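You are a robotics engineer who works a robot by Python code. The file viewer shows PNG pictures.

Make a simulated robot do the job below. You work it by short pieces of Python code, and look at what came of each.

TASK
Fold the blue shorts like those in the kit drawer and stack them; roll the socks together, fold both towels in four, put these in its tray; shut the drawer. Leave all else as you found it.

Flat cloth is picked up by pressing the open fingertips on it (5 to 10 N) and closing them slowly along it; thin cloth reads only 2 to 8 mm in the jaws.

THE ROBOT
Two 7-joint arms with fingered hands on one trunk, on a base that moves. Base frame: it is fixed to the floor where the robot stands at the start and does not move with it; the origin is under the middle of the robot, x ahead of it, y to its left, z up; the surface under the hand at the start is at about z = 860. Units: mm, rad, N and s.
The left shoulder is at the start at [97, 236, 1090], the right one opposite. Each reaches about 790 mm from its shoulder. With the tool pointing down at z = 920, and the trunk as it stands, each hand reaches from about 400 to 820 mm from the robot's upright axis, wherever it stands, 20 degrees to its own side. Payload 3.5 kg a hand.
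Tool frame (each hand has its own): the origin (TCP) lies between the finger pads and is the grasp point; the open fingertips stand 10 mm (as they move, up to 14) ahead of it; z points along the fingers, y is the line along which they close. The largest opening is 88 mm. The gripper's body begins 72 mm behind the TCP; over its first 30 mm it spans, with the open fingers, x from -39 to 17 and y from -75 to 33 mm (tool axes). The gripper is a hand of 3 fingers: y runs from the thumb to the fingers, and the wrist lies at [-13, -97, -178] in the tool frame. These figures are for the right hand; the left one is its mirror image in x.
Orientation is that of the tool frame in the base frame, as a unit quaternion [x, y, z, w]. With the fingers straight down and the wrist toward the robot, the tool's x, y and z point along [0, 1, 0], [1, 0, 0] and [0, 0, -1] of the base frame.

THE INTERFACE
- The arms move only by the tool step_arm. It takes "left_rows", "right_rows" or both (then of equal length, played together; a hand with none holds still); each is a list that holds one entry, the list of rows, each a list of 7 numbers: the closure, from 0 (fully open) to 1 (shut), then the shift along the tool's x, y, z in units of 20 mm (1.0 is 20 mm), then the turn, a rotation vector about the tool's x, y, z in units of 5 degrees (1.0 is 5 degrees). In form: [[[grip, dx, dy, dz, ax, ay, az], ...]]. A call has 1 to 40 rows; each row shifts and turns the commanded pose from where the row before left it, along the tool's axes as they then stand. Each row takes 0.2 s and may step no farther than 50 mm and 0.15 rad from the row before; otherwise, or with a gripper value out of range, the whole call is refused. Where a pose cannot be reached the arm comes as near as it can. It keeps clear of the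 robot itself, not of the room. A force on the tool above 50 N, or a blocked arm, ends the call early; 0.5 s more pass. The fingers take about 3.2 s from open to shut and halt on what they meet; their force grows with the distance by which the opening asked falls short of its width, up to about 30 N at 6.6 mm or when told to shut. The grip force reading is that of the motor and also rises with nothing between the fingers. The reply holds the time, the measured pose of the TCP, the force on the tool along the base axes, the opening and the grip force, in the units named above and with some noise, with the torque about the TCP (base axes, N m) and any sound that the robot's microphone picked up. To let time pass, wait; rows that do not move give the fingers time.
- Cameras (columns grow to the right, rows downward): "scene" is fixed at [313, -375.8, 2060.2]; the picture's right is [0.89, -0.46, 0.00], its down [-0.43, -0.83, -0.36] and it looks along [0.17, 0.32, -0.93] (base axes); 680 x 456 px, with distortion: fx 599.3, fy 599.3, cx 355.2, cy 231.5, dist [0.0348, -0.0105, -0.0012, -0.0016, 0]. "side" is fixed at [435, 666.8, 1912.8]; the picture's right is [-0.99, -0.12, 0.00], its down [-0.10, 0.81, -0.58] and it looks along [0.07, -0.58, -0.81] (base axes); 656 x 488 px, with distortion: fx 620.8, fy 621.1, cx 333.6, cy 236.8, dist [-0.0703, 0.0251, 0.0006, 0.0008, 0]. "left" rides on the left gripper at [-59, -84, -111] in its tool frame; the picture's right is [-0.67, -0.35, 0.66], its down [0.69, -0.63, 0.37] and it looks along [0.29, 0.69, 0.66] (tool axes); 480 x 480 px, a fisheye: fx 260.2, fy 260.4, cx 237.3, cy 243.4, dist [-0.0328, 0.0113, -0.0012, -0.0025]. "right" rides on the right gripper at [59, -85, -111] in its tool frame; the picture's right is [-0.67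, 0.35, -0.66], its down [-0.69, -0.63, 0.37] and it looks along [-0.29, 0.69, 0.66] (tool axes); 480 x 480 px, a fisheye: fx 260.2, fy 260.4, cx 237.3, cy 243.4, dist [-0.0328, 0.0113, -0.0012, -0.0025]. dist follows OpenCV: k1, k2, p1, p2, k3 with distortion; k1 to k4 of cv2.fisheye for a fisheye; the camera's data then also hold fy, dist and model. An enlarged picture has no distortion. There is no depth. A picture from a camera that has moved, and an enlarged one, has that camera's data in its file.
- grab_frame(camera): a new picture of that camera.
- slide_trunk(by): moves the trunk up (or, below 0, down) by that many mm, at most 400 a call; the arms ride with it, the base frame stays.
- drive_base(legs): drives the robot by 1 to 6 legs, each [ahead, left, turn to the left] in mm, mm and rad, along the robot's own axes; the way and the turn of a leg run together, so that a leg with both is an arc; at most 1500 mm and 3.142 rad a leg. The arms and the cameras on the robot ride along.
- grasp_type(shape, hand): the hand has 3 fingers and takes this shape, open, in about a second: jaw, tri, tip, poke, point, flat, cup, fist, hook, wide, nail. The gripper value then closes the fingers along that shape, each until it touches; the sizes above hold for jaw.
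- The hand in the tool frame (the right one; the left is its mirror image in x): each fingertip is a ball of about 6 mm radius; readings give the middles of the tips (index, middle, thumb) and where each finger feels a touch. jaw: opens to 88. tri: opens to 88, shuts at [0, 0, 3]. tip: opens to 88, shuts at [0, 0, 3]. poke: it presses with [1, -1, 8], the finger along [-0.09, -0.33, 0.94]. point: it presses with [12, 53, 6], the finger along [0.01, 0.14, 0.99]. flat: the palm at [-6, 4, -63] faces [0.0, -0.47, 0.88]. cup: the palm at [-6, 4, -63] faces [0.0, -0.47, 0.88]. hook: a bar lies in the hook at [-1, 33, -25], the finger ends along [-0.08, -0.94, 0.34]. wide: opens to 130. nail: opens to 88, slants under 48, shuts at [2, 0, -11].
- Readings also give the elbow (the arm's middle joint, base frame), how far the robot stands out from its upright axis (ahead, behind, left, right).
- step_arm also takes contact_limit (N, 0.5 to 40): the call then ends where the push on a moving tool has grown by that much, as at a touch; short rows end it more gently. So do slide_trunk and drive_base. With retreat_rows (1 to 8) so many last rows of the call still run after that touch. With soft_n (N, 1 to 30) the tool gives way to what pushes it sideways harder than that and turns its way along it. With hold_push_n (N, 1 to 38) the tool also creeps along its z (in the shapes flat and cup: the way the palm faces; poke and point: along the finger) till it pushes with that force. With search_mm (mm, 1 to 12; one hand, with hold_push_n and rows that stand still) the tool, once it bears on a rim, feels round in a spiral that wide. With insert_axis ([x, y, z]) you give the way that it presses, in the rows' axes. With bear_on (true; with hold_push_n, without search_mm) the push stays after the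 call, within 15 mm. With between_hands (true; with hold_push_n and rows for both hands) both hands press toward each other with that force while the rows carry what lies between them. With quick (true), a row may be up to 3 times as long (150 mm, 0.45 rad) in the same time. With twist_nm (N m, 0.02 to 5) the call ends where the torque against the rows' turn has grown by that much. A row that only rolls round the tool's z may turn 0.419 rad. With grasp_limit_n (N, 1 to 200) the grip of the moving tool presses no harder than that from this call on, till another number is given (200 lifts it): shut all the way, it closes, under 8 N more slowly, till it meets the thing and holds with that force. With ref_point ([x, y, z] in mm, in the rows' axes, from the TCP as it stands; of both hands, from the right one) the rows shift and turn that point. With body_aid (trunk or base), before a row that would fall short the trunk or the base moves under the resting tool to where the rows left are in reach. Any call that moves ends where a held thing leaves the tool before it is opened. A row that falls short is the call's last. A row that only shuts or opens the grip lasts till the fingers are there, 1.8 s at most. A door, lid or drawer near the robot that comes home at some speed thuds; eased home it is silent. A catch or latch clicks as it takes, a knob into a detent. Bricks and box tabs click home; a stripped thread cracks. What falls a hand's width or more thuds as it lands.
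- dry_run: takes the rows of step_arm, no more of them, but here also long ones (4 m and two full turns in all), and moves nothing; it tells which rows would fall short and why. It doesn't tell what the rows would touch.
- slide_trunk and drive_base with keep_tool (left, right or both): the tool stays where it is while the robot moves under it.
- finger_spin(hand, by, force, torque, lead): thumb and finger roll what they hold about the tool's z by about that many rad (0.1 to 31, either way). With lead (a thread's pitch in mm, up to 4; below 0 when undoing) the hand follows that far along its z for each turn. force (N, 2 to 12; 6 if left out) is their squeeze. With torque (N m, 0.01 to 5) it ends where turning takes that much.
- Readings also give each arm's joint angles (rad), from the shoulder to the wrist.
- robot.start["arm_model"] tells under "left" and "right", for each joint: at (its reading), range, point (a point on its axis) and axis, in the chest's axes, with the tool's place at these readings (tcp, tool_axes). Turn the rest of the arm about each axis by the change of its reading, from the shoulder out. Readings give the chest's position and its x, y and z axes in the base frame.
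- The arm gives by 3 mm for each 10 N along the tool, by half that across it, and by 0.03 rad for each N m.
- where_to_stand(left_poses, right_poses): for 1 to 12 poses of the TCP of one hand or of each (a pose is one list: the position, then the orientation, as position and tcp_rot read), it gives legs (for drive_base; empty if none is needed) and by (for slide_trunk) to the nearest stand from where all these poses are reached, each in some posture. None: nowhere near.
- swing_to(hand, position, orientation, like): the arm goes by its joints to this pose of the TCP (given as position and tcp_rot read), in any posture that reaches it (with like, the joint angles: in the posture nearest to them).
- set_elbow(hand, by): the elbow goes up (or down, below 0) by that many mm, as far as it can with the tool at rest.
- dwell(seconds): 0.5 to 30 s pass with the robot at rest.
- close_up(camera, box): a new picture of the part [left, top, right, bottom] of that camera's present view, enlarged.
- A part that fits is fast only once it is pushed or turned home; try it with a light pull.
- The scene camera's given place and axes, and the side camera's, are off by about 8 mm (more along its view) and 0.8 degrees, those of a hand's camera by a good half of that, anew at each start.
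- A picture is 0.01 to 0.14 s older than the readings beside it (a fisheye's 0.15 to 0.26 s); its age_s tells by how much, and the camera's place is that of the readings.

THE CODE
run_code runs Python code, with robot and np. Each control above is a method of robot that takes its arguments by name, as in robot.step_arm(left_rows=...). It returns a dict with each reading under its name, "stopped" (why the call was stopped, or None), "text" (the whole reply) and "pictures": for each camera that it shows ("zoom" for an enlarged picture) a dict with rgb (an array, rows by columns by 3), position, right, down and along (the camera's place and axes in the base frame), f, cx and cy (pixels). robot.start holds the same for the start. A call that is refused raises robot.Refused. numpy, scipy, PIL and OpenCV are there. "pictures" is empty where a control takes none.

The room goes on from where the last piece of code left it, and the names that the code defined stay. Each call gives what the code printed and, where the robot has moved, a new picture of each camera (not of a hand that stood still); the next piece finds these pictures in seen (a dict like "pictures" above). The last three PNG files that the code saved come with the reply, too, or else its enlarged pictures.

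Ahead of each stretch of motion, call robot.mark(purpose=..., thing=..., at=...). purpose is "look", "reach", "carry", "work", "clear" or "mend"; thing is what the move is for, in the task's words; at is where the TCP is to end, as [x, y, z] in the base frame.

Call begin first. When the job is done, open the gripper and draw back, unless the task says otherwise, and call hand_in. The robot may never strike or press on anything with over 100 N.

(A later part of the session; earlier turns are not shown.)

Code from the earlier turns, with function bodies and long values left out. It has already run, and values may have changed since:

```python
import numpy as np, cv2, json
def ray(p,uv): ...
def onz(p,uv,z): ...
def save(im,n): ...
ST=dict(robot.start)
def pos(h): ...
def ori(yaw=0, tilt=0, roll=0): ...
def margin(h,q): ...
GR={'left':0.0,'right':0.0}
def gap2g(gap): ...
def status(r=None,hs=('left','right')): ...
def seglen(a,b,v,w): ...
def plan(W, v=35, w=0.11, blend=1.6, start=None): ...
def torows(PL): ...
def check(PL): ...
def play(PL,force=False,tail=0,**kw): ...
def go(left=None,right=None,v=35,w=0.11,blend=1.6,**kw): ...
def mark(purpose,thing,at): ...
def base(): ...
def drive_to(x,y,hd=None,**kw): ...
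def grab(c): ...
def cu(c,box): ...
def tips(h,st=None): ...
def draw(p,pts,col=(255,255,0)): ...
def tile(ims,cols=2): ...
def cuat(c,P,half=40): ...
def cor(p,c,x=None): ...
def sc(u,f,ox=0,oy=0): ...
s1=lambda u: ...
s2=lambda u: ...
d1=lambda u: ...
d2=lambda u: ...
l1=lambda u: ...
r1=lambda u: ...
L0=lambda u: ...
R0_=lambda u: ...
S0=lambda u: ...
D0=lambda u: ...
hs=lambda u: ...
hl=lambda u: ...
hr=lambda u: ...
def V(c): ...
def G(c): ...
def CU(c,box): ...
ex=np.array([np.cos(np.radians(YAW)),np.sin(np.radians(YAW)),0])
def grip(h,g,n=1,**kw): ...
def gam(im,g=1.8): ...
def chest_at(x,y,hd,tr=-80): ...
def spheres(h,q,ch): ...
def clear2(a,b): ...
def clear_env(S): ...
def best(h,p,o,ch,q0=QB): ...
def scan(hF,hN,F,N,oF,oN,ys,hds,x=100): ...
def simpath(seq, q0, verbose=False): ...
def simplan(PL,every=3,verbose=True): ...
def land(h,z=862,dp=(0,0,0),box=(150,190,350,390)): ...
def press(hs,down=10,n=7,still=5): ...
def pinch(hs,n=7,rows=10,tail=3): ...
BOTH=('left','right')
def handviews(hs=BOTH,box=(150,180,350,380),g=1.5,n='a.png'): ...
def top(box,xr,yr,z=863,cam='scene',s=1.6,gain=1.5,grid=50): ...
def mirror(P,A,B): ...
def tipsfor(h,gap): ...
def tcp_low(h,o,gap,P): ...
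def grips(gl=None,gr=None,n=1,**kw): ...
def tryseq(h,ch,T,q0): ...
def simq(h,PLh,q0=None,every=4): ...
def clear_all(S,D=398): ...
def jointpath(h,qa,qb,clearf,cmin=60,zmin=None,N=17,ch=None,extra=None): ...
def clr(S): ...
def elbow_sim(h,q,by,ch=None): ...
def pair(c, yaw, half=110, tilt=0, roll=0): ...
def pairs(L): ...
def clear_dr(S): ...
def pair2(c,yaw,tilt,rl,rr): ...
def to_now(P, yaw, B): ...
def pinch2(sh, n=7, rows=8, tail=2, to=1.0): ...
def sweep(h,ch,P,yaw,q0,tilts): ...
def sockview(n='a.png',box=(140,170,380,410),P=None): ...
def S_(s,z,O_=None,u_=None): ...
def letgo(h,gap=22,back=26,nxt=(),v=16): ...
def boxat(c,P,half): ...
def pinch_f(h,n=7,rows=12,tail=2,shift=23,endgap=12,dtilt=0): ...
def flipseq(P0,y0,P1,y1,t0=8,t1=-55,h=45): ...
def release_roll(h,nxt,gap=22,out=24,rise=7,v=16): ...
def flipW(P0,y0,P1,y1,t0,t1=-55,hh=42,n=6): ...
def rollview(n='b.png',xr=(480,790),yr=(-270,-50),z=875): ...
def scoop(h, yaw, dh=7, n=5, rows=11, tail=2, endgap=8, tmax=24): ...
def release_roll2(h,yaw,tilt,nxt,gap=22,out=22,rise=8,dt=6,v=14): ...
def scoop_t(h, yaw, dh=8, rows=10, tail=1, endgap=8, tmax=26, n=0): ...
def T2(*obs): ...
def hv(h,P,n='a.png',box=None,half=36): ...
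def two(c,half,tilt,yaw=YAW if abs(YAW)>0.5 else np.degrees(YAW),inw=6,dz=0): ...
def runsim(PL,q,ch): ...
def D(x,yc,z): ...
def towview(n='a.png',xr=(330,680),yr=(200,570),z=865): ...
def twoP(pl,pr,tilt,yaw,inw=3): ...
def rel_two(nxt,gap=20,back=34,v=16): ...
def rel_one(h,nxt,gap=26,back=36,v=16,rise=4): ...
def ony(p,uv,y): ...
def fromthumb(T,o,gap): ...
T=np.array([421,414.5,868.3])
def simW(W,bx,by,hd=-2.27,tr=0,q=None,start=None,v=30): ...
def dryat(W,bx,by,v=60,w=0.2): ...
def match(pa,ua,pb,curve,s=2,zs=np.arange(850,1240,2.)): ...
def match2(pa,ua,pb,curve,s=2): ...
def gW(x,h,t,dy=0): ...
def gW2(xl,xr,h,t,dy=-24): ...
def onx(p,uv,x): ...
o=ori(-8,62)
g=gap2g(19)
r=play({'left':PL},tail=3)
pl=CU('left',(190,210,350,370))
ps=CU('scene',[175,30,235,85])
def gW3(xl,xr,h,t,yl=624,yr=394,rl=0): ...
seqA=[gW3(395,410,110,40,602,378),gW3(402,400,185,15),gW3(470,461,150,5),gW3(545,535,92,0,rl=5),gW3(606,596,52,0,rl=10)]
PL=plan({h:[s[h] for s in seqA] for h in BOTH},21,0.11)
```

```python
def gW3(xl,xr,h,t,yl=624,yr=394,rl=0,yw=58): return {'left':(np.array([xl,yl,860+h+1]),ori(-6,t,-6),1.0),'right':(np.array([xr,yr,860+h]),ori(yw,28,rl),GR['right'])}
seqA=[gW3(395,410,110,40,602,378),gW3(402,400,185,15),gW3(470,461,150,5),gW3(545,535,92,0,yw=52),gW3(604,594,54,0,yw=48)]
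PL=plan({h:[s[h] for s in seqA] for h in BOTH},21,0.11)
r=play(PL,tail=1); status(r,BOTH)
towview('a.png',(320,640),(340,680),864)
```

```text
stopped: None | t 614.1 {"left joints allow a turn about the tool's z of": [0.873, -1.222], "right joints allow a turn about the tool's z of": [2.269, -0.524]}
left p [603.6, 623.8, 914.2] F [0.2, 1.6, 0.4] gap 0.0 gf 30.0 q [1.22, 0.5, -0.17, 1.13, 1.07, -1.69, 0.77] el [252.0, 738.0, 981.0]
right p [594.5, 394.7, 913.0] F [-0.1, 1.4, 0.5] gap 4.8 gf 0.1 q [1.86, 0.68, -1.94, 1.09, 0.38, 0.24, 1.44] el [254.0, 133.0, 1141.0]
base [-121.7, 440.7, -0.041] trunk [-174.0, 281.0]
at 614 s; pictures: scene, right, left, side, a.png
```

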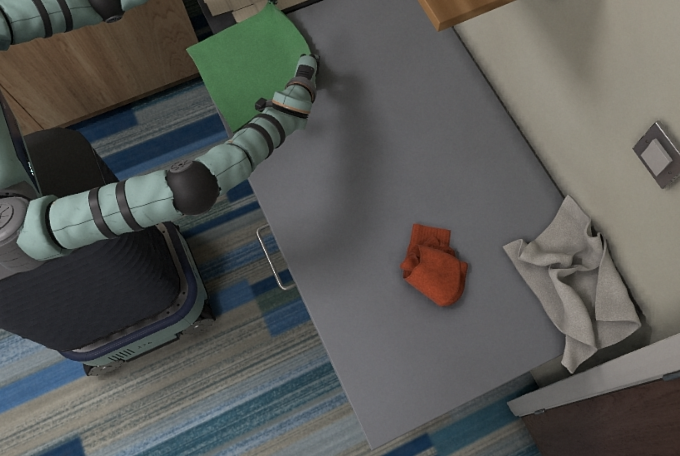

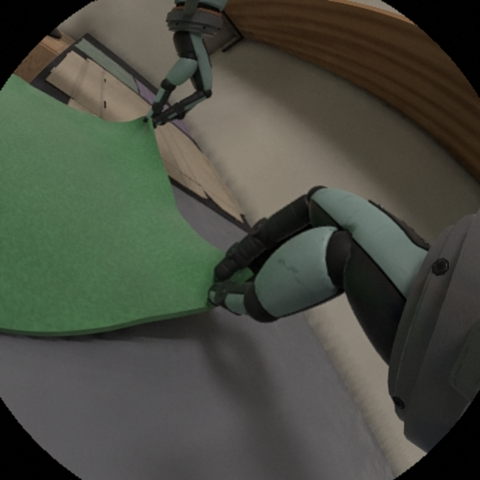

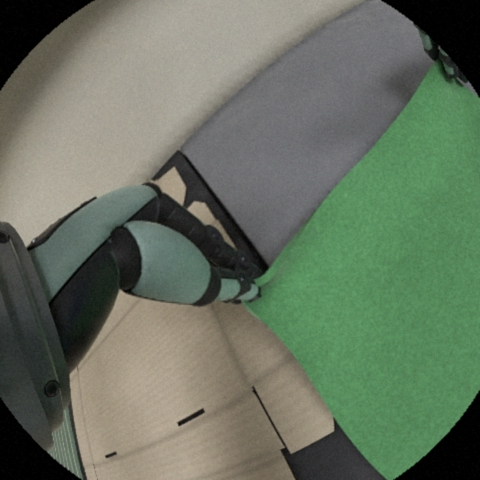

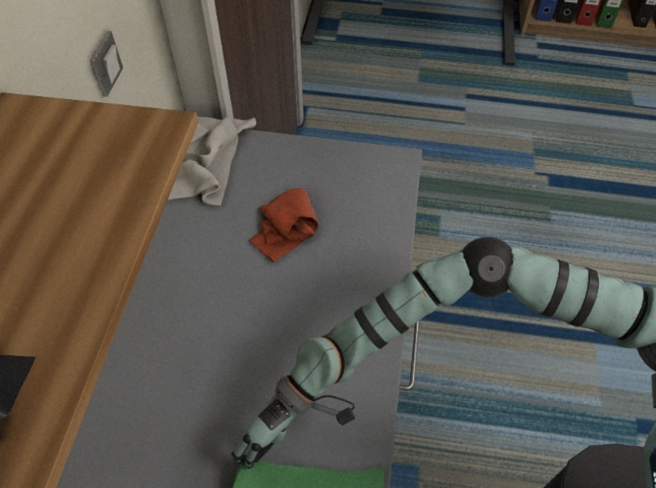

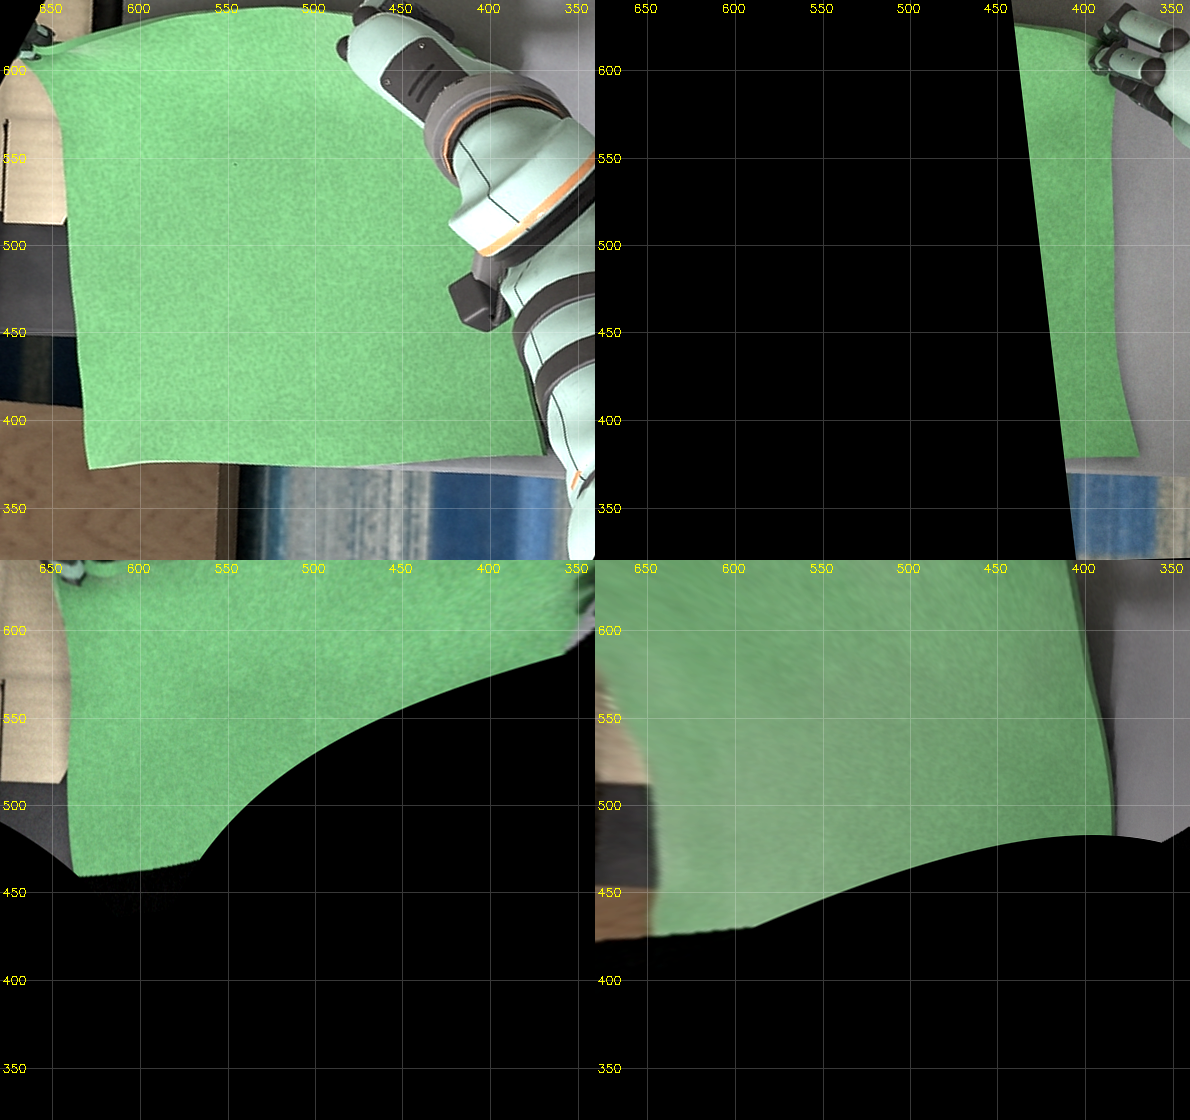

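```python
seqB=[gW3(575,568,86,2,623,392,0,52),gW3(525,522,104,10,622,390,-4,56),gW3(475,476,98,20,620,388,-10,60),gW3(432,437,72,32,619,386,-16,60),gW3(402,410,44,42,618,385,-22,60),gW3(388,398,27,50,617,384,-25,60)]
PL=plan({h:[s[h] for s in seqB] for h in BOTH},18,0.11); print(check(PL),simplan(PL,verbose=False))
mark('work','green towel',seqB[-1]['right'][0])
r=play(PL,tail=1); status(r,BOTH)
ps=CU('scene',[170,15,290,150]); save(cv2.resize(gam(ps['rgb'],1.5),None,fx=2,fy=2),'a.png')
```

```text
['every row is in reach'] [183.05  56.44   0.16]
stopped: None | t 618.6 {"left joints allow a turn about the tool's z of": [1.396, -0.524], "right joints allow a turn about the tool's z of": [2.269, -2.967]}
left p [388.1, 616.6, 889.0] F [0.9, -0.8, 2.5] gap 0.0 gf 30.3 q [0.11, 0.44, -0.2, 2.35, 0.02, -0.8, 0.83] el [-31.0, 800.0, 809.0]
right p [397.8, 384.1, 887.5] F [1.9, 0.6, 1.8] gap 4.8 gf 0.2 q [1.56, 1.06, -1.63, 2.18, 0.13, -0.83, 1.54] el [199.0, 15.0, 1102.0]
base [-121.7, 440.7, -0.041] trunk [-174.0, 281.0]
at 619 s; pictures: scene, right, left, side, a.png
```

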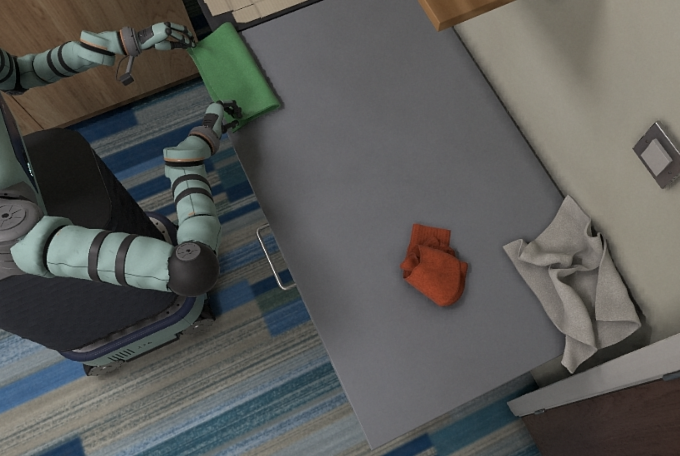

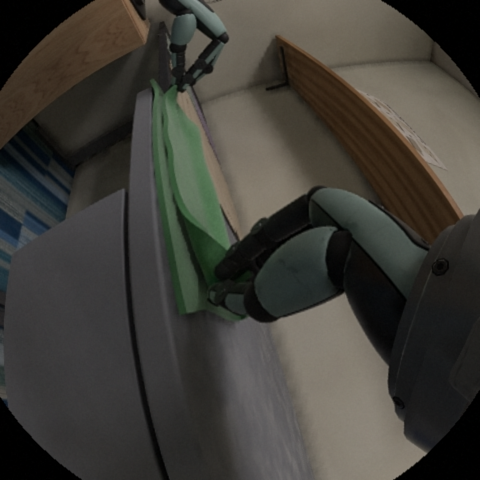

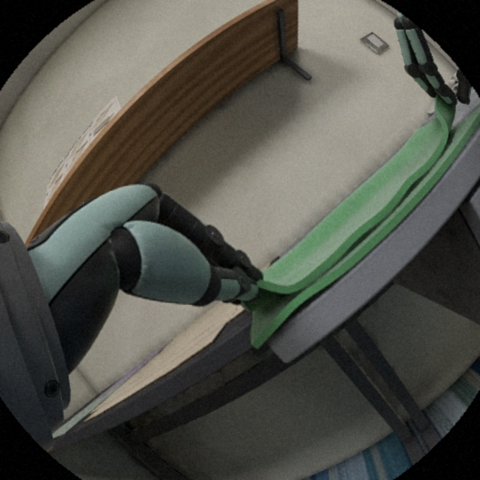

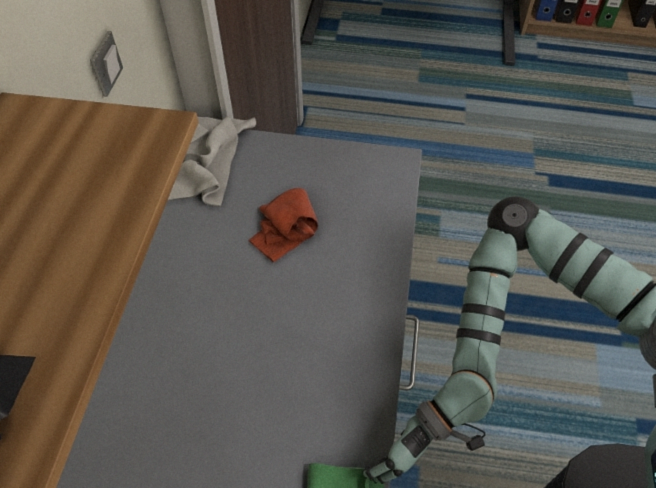

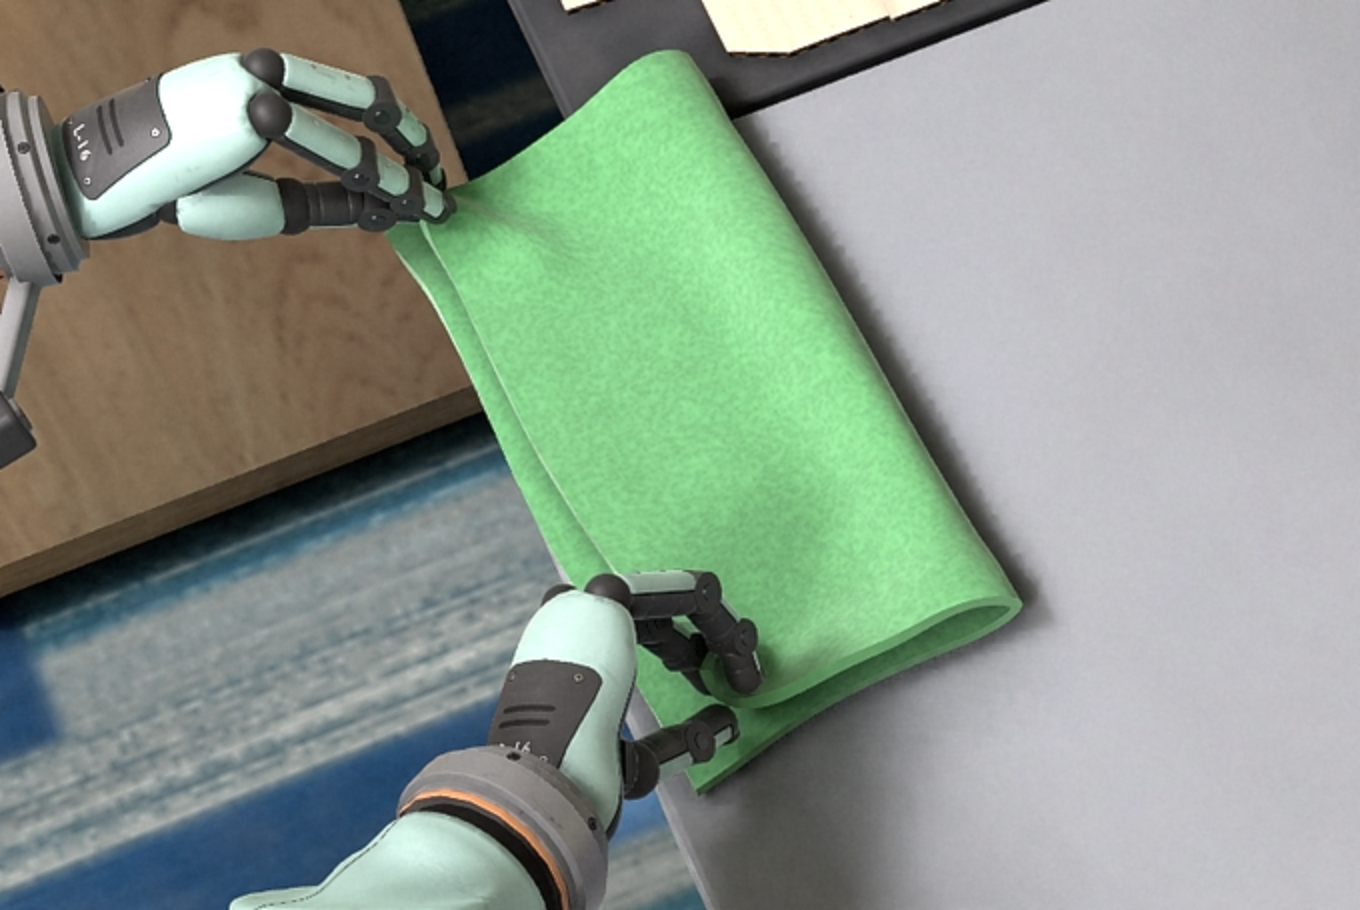

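```python
g=gap2g(26); o=ori(-6,54,-4); p=np.array([383,618,885.]); yv=o.apply([0,1,0])
P0=plan({'left':[(p,o,1.0)]},8,0.11)['left']
P1=[(p+yv*10*t-ex*3*t,o,g) for t in (0.3,0.6,0.9,1,1)]
P2=plan({'left':[(P1[-1][0]-ex*36+[0,8,-2],o,g)]},14,0.11,start={'left':P1[-1]})['left']
mark('clear','green towel',P2[-1][0])
r=play({'left':P0+P1+P2},tail=1); status(r,['left'])
ps=CU('scene',[170,15,290,150]); save(cv2.resize(gam(ps['rgb'],1.5),None,fx=2,fy=2),'a.png')
```

```text
stopped: None | t 621.6 {"left joints allow a turn about the tool's z of": [1.396, -0.524]}
left p [350.2, 626.6, 891.1] F [3.2, -0.9, 0.3] gap 26.9 gf 0.0 q [-0.06, 0.39, -0.19, 2.44, -0.14, -0.66, 0.8] el [-86.0, 791.0, 809.0]
base [-121.7, 440.7, -0.041] trunk [-174.0, 281.0]
at 622 s; pictures: scene, left, side, a.png
```

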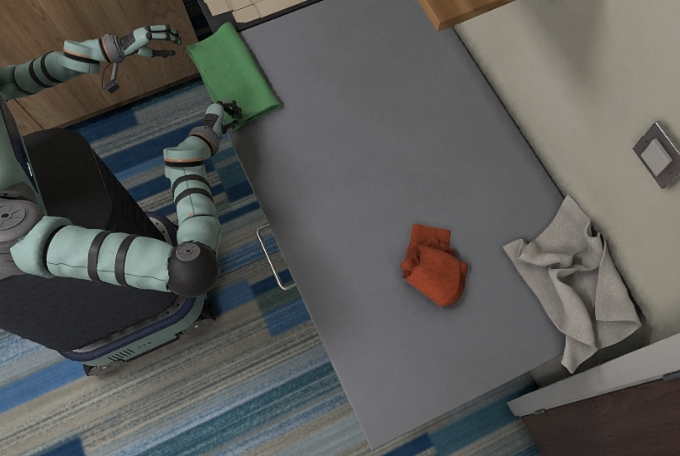

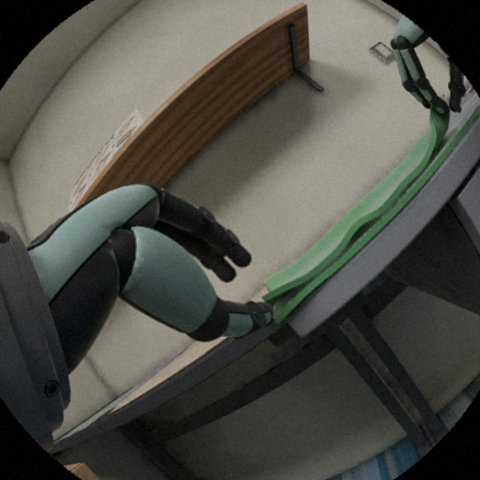

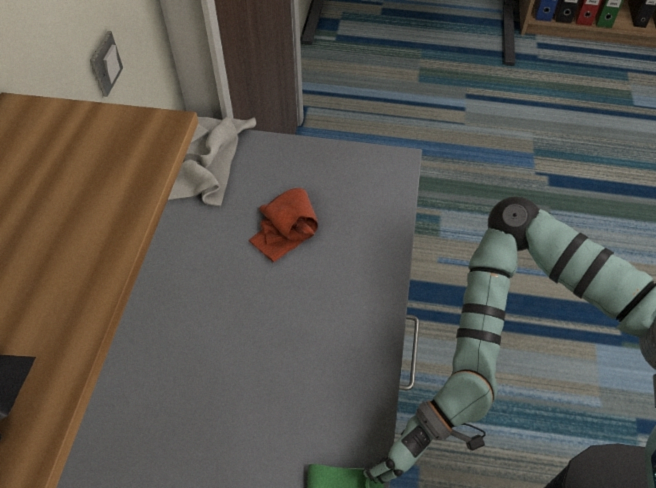

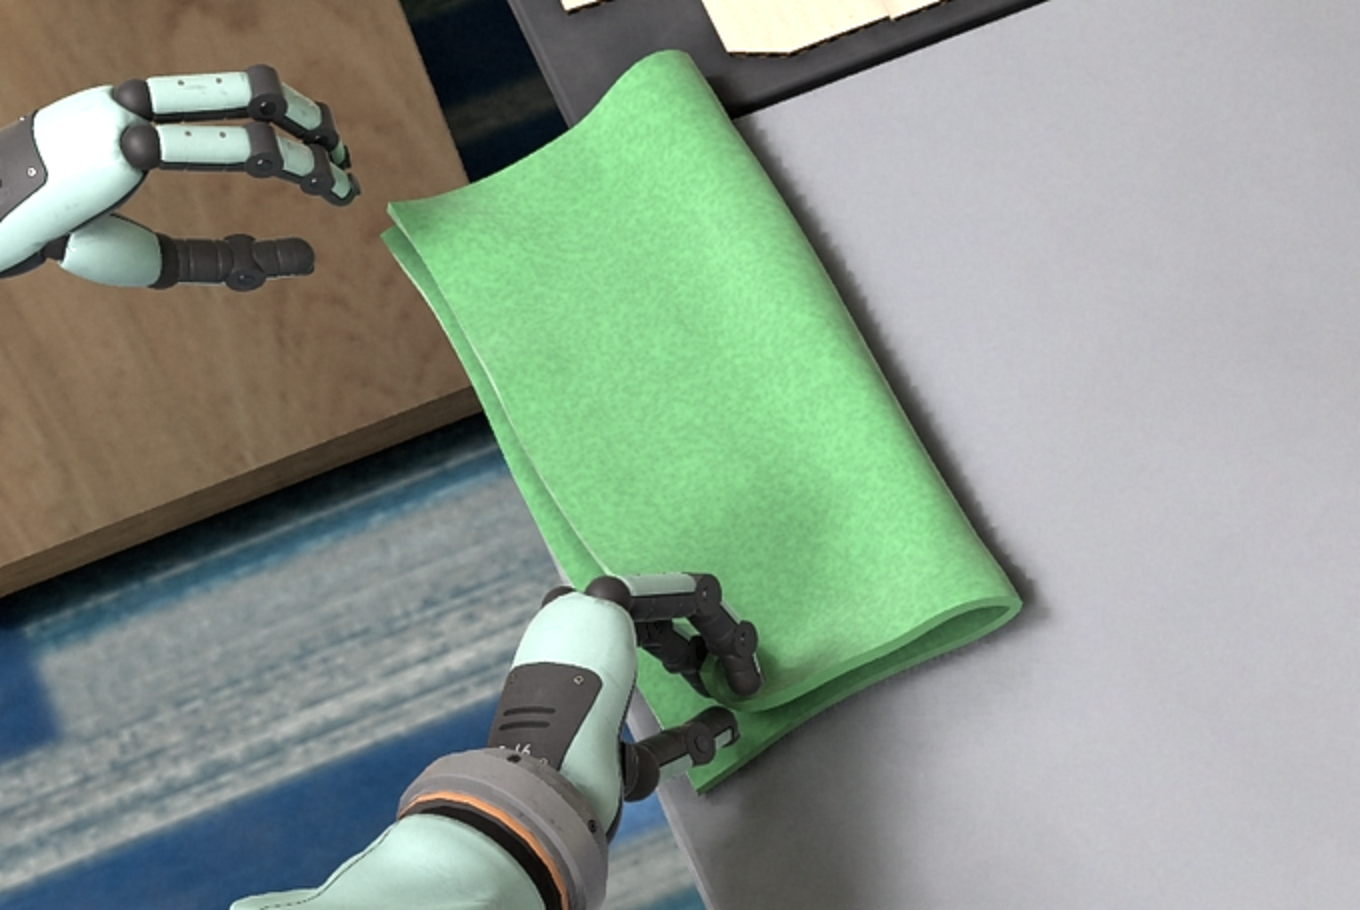

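```python
g=gap2g(30)
PL=plan({'left':[((362,678,902),ori(-45,48),g),((424,658,874),ori(-88,46),g)]},22,0.12); print(check(PL),simplan(PL,verbose=False))
mark('reach','green towel',(424,622,868))
r=play(PL,tail=2); status(r,['left']); print(tips('left'))
pl=CU('left',(190,190,370,370)); ps=CU('scene',[175,0,265,70])
save(cv2.resize(gam(pl['rgb'],1.7),None,fx=2,fy=2),'a.png'); save(cv2.resize(gam(draw(ps,list(tips('left'))),1.5),None,fx=2,fy=2),'b.png')
```

```text
['every row is in reach'] [207.95   6.07   0.1 ]
stopped: None | t 625.2 {'left_mean force': [-0.13, -2.61, 0.76], 'right_mean force': [1.65, 0.8, 1.51], "left joints allow a turn about the tool's z of": [4.712, -2.094]}
left p [423.8, 658.6, 873.6] F [-0.1, -2.7, 0.7] gap 29.9 gf 0.0 q [0.98, 1.18, -0.99, 1.25, -0.58, 1.44, 0.88] el [157.0, 906.0, 1019.0]
base [-121.7, 440.7, -0.041] trunk [-174.0, 281.0]
[[419.35936426 641.47038443 886.8116246 ]
 [433.23848963 642.35210743 887.36157333]
 [423.26373023 671.75186997 856.13773408]]
at 625 s; pictures: scene, left, side, a.png, b.png
```

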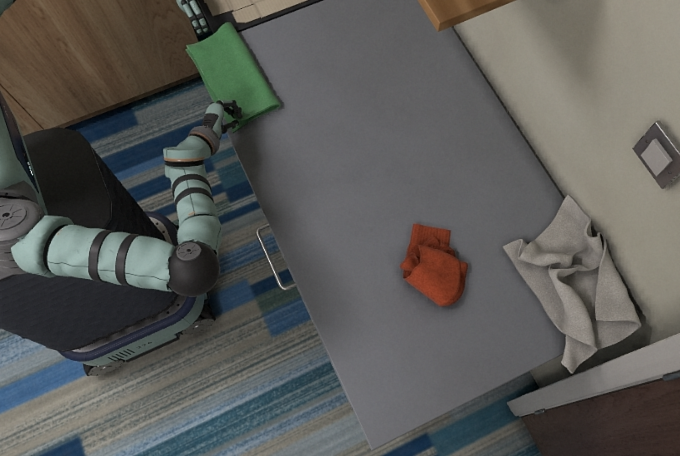

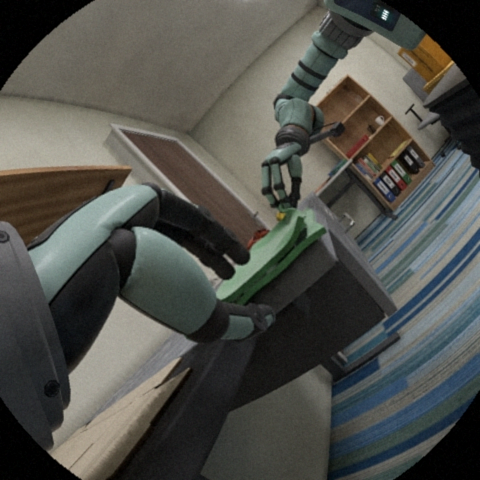

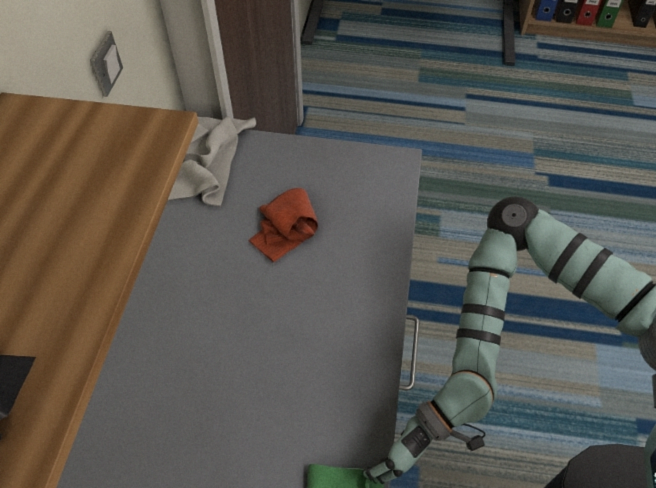

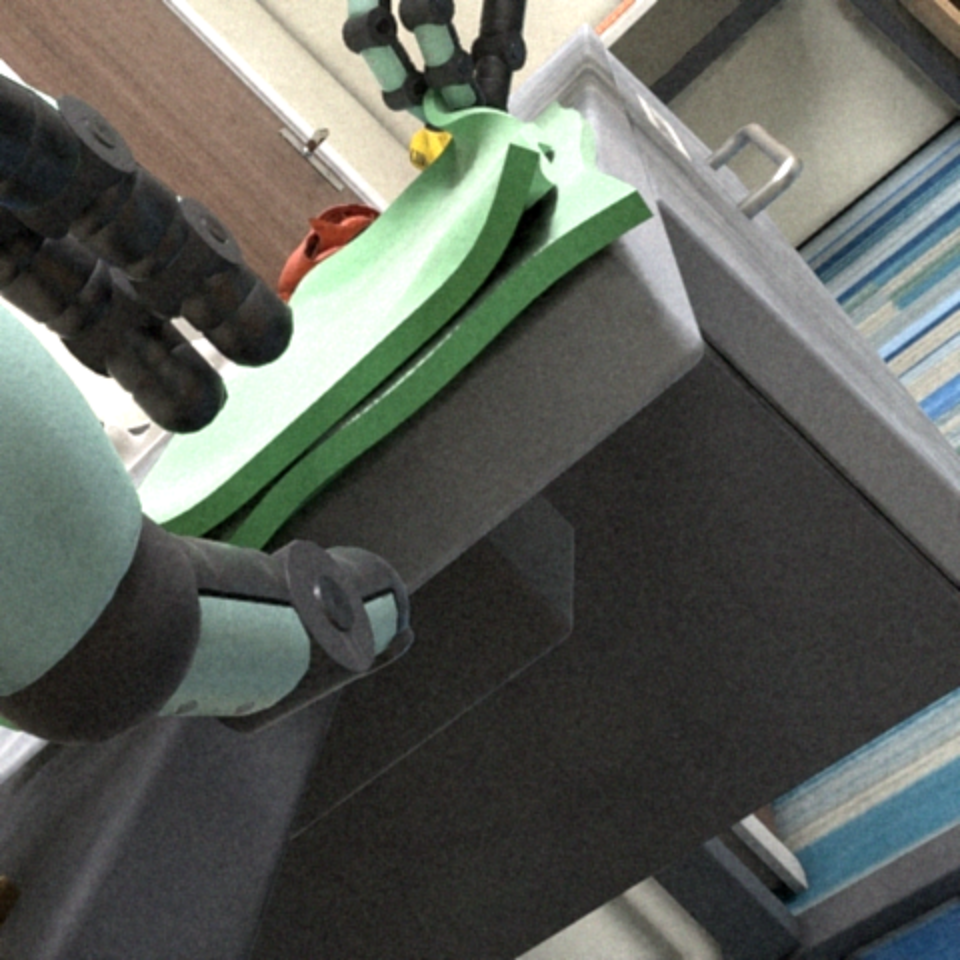

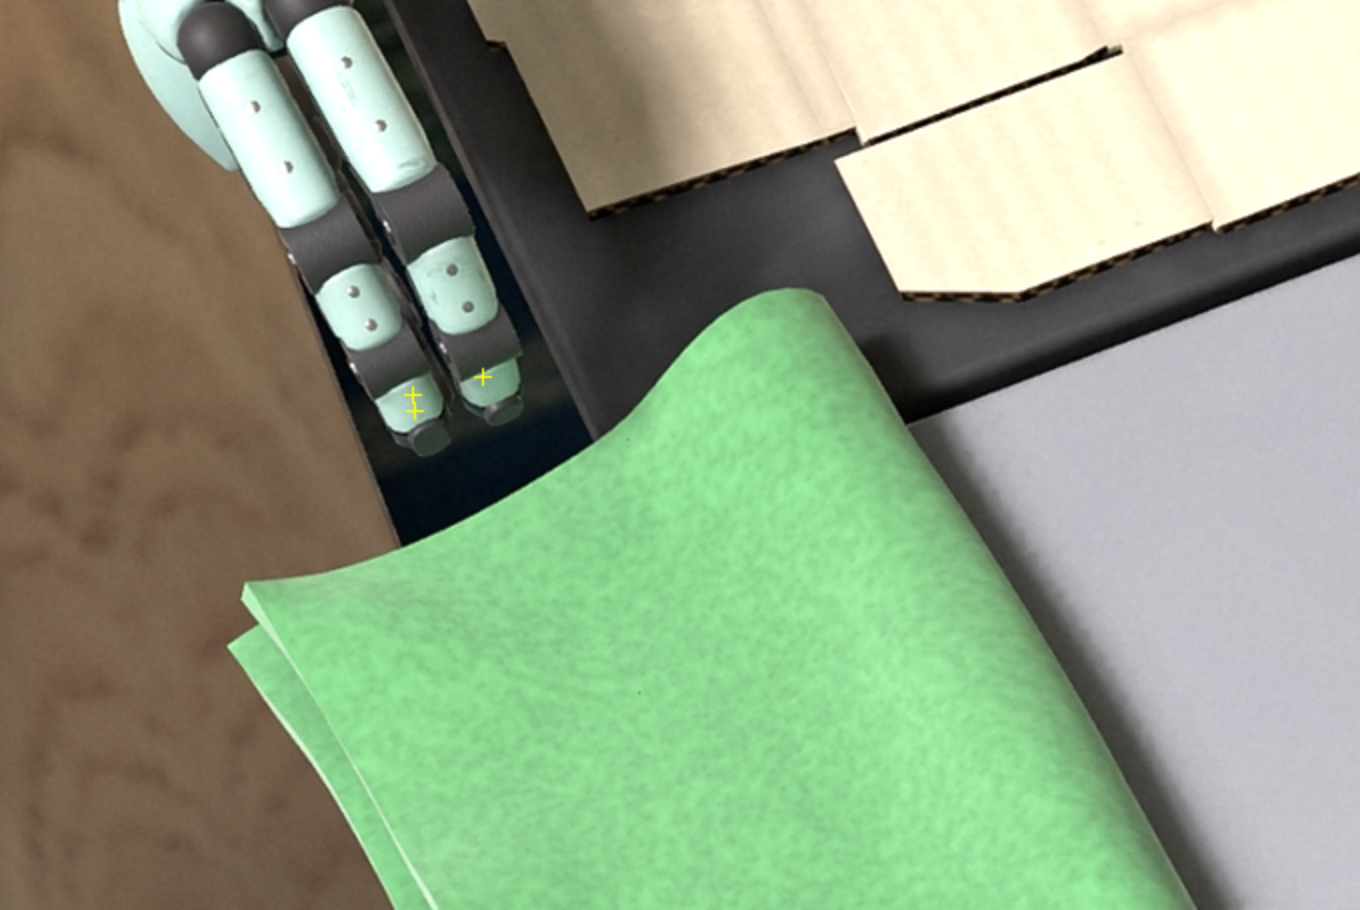

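```python
o=ori(-88,46); g=gap2g(30)
r=go(left=[(fromthumb((427,642,852),o,30),o,g),(fromthumb((428,626,852.5),o,30),o,g),(fromthumb((428,625.5,869),o,30),o,g),(fromthumb((428,617,871),o,30),o,g)],v=9,blend=0.6,contact_limit=10)
print(r['stopped'])
PL=[(fromthumb((428,617,871),o,G_),o,gg) for G_,gg in [(28,gap2g(23)),(23,gap2g(18)),(18,gap2g(13)),(13,gap2g(9)),(10,1.0),(9,1.0)]]
r=play({'left':PL},tail=3); status(r,['left']); print(ST['left_fingertips'])
pl=CU('left',(170,190,350,370)); ps=CU('scene',[175,0,265,70])
save(tile([cv2.resize(gam(pl['rgb'],1.7),(640,640)),cv2.resize(gam(ps['rgb'],1.5),(860,640))],2),'a.png')
```

```text
STOP stopped in row 10 (left hand): the force on the tool changed by as much as was asked; the commanded pose now lies on the row's line, as far along as the tool got
stopped in row 10 (left hand): the force on the tool changed by as much as was asked; the commanded pose now lies on the row's line, as far along as the tool got
stopped: None | t 630.7 {'left_mean force': [0.55, 10.74, 6.95], 'left_touch': [None, None, [-0.8, -25.6, 9.1]], 'right_mean force': [0.69, 0.82, 1.48], "left joints allow a turn about the tool's z of": [6.283, -3.665]}
left p [428.2, 613.8, 883.0] F [0.5, 10.7, 6.9] gap 28.2 gf 5.3 q [1.01, 1.14, -0.98, 1.34, -0.56, 1.28, 1.0] el [168.0, 897.0, 1015.0]
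base [-121.7, 440.6, -0.041] trunk [-174.0, 281.0]
[[-4.8, 15.3, 1.8], [8.9, 18.7, 2.8], [1.7, -22.5, 1.7]]
at 631 s; pictures: scene, left, side, a.png
```

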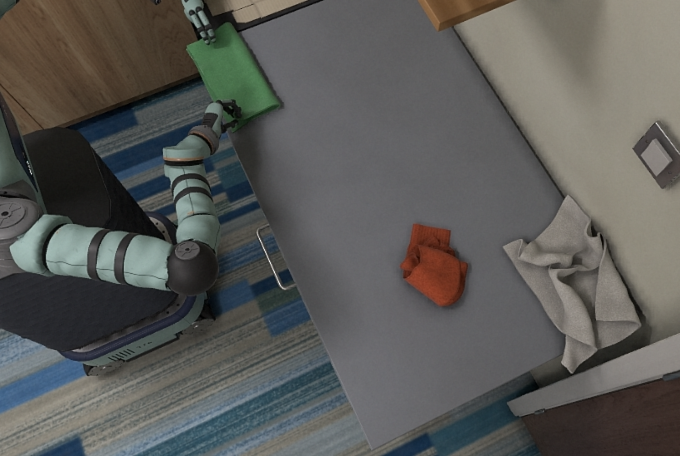

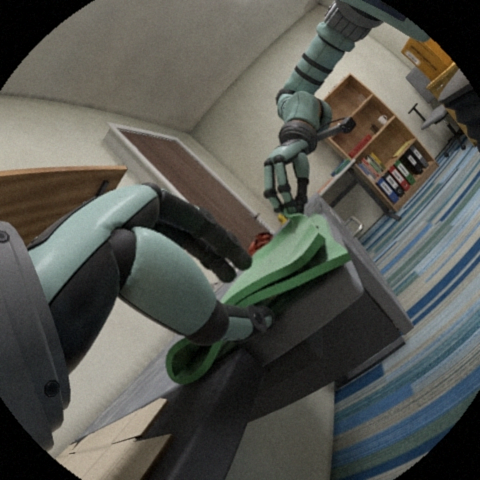

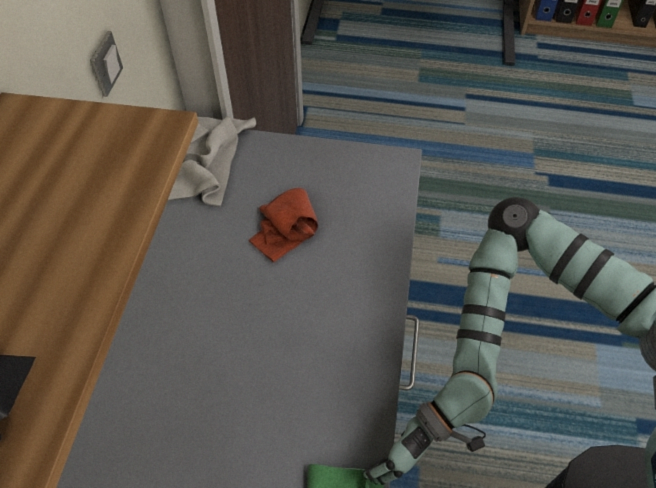

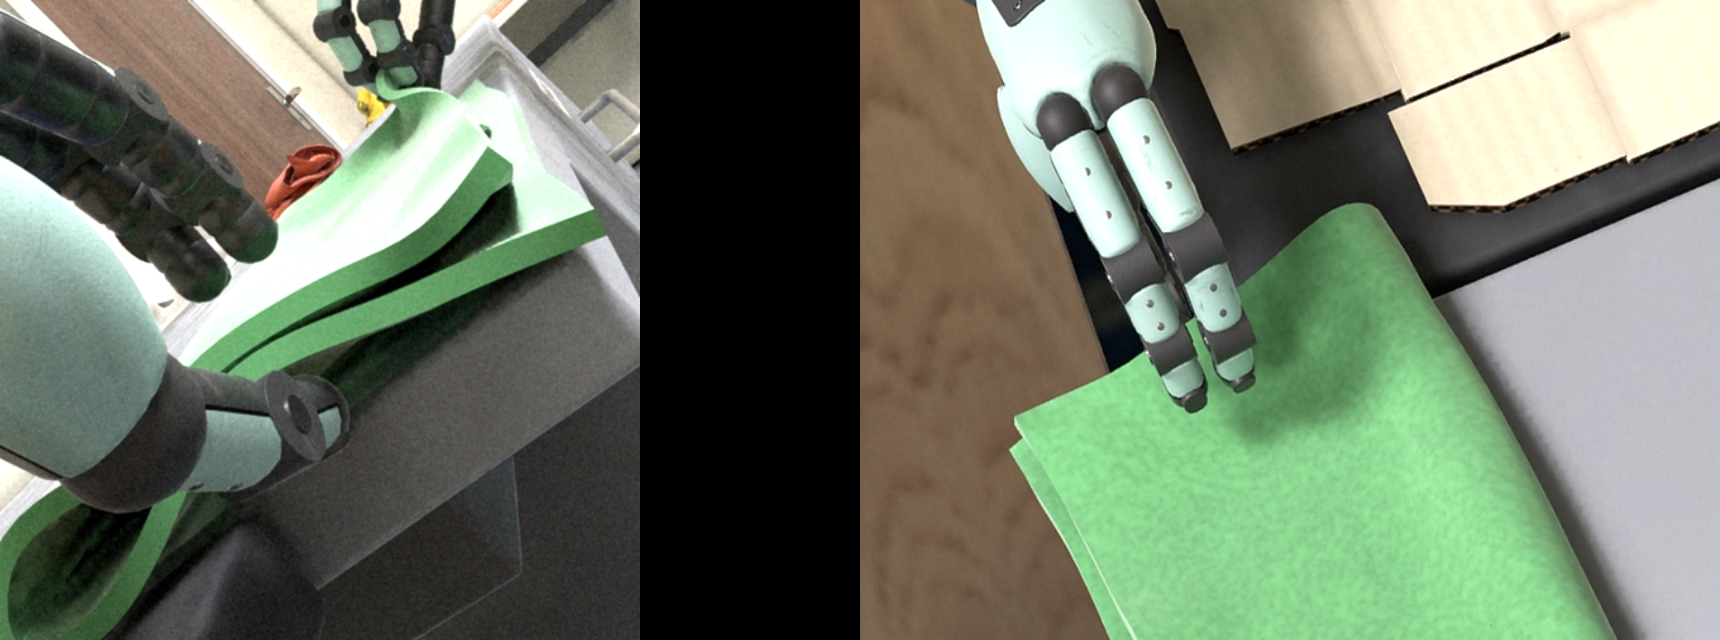

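```python
p=pos('left'); GR['left']=gap2g(28)
r=go(left=[(p+[0,3,4],o,gap2g(28)),(p+[0,1,9],o,gap2g(28)),(p+[0,-3,9],o,gap2g(28))],v=7,blend=0.6); print(tips('left'),r['left_force'])
T=tips('left')[2]
PL=[(fromthumb(T,o,G_),o,gg) for G_,gg in [(26,gap2g(21)),(21,gap2g(16)),(16,gap2g(11)),(12,1.0),(10,1.0)]]
r=play({'left':PL},tail=3); status(r,['left']); print(ST['left_fingertips'])
pl=CU('left',(170,190,350,370)); ps=CU('scene',[175,0,265,70])
save(tile([cv2.resize(gam(pl['rgb'],1.7),(640,640)),cv2.resize(gam(ps['rgb'],1.5),(860,640))],2),'a.png')
```

```text
Traceback (most recent call last):
  File "code248", line 2, in <module>
    r=go(left=[(p+[0,3,4],o,gap2g(28)),(p+[0,1,9],o,gap2g(28)),(p+[0,-3,9],o,gap2g(28))],v=7,blend=0.6); print(tips('left'),r['left_force'])
                                                                                                                            ~^^^^^^^^^^^^^^
KeyError: 'left_force'
at 634 s; pictures: scene, left, side
```

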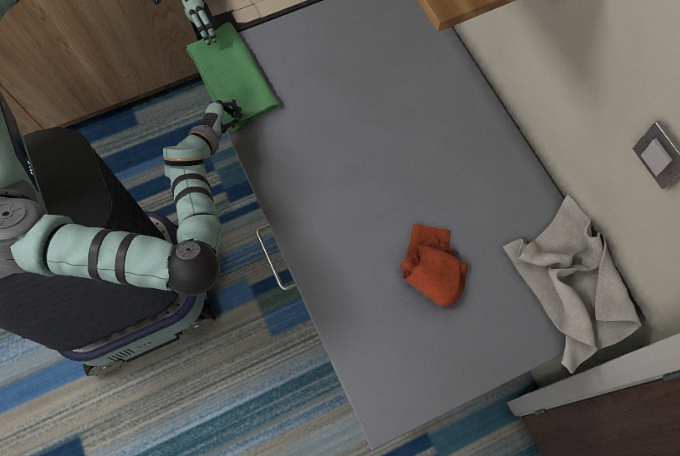

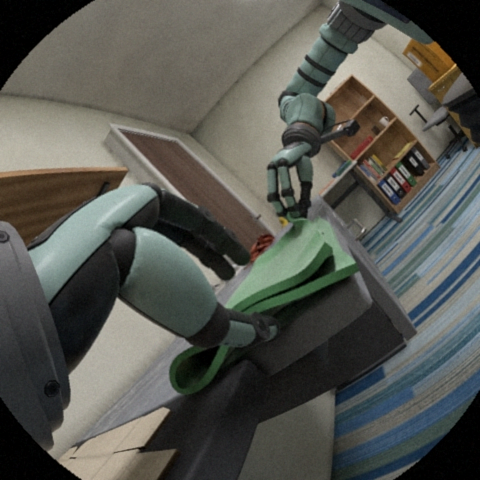

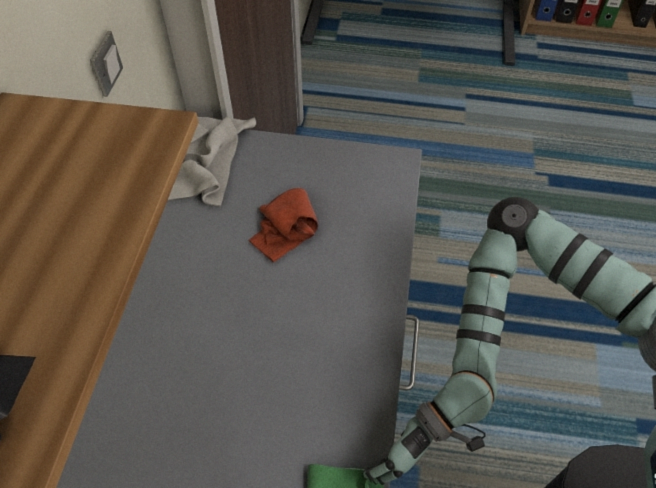

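```python
status(r,['left']); print(tips('left'),ST['left_fingertips'],r.get('left_touch'))
pl=CU('left',(170,190,350,370)); save(cv2.resize(gam(pl['rgb'],1.8),(800,800)),'a.png')
```

```text
stopped: None | t 634.1 {'left_touch': [None, None, [-0.5, -33.0, 9.2]], "left joints allow a turn about the tool's z of": [6.283, -2.269]}
left p [428.6, 608.8, 889.2] F [0.7, 8.2, -2.1] gap 33.7 gf 0.0 q [1.02, 1.14, -0.98, 1.36, -0.55, 1.26, 1.02] el [168.0, 897.0, 1018.0]
base [-121.7, 440.7, -0.041] trunk [-174.0, 281.0]
[[423.88178933 593.06450566 902.00557323]
 [437.48566385 593.20654547 901.79480661]
 [428.5366607  626.51951552 865.59672146]] [[-5.3, 20.0, 2.4], [8.3, 20.1, 2.8], [0.6, -29.3, 3.5]] [None, None, [-0.5, -33.0, 9.2]]
at 634 s; pictures: a.png
```

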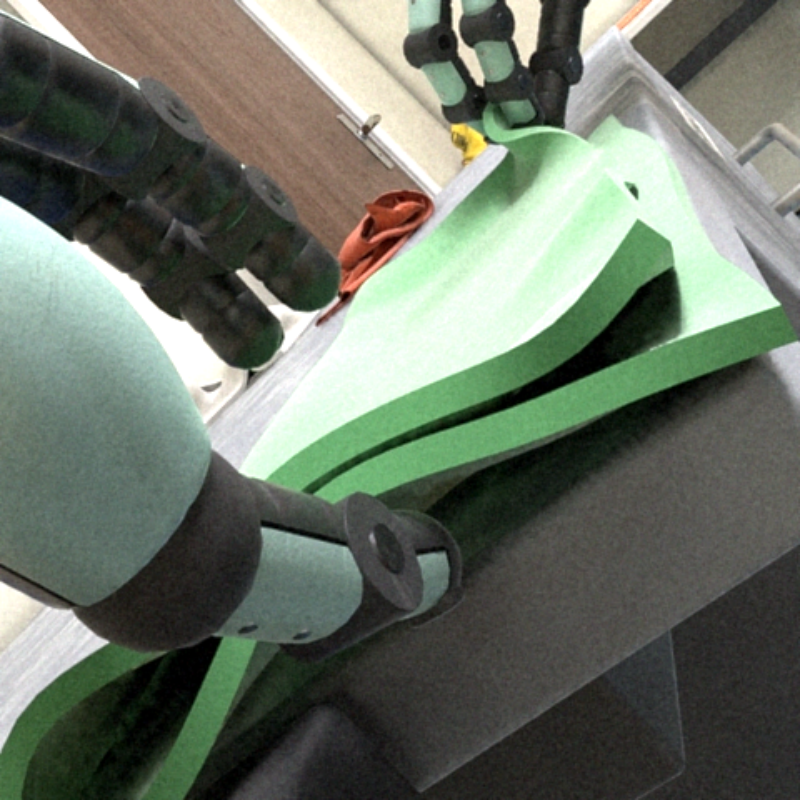

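```python
p=pos('left')
r=go(left=[(p+[0,11,0],o,gap2g(26)),(p+[0,11,3],o,gap2g(26))],v=7,blend=0.5,tail=1); status(r,['left']); print(tips('left'),r.get('left_touch'))
if not r.get('left_touch'):
    T=tips('left')[2]; T=np.array([428.5,622,max(872,T[2])])
    r=go(left=[(fromthumb(T,o,26),o,gap2g(26))],v=7)
    PL=[(fromthumb(T,o,G_),o,gg) for G_,gg in [(24,gap2g(19)),(19,gap2g(14)),(14,gap2g(10)),(11,1.0),(10,1.0)]]
    r=play({'left':PL},tail=3); status(r,['left']); print(ST['left_fingertips'])
pl=CU('left',(170,190,350,370)); ps=CU('scene',[175,0,265,70])
save(tile([cv2.resize(gam(pl['rgb'],1.7),(640,640)),cv2.resize(gam(ps['rgb'],1.5),(860,640))],2),'a.png')
```

```text
stopped: None | t 635.3 {"left joints allow a turn about the tool's z of": [4.887, -2.094]}
left p [428.0, 615.8, 892.2] F [1.2, -3.6, -0.1] gap 26.5 gf 0.0 q [1.02, 1.16, -0.97, 1.35, -0.55, 1.29, 1.0] el [166.0, 900.0, 1020.0]
base [-121.7, 440.6, -0.041] trunk [-174.0, 281.0]
[[424.07895813 600.66631539 902.74547395]
 [437.06041547 601.33980465 903.84008685]
 [427.21779172 628.41342366 876.87878289]] None
stopped: None | t 638.1 {'left_mean force': [1.06, -3.41, 0.71], 'right_mean force': [0.96, 1.07, 0.83], "left joints allow a turn about the tool's z of": [4.887, -2.269]}
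left p [428.6, 615.7, 886.2] F [1.1, -3.4, 0.7] gap 0.0 gf 30.0 q [1.02, 1.14, -0.98, 1.33, -0.56, 1.3, 1.0] el [168.0, 898.0, 1018.0]
base [-121.7, 440.7, -0.041] trunk [-174.0, 281.0]
[[-4.5, 3.5, 3.5], [9.1, 3.9, 4.1], [0.3, -9.4, 4.5]]
at 638 s; pictures: scene, left, side, a.png
```

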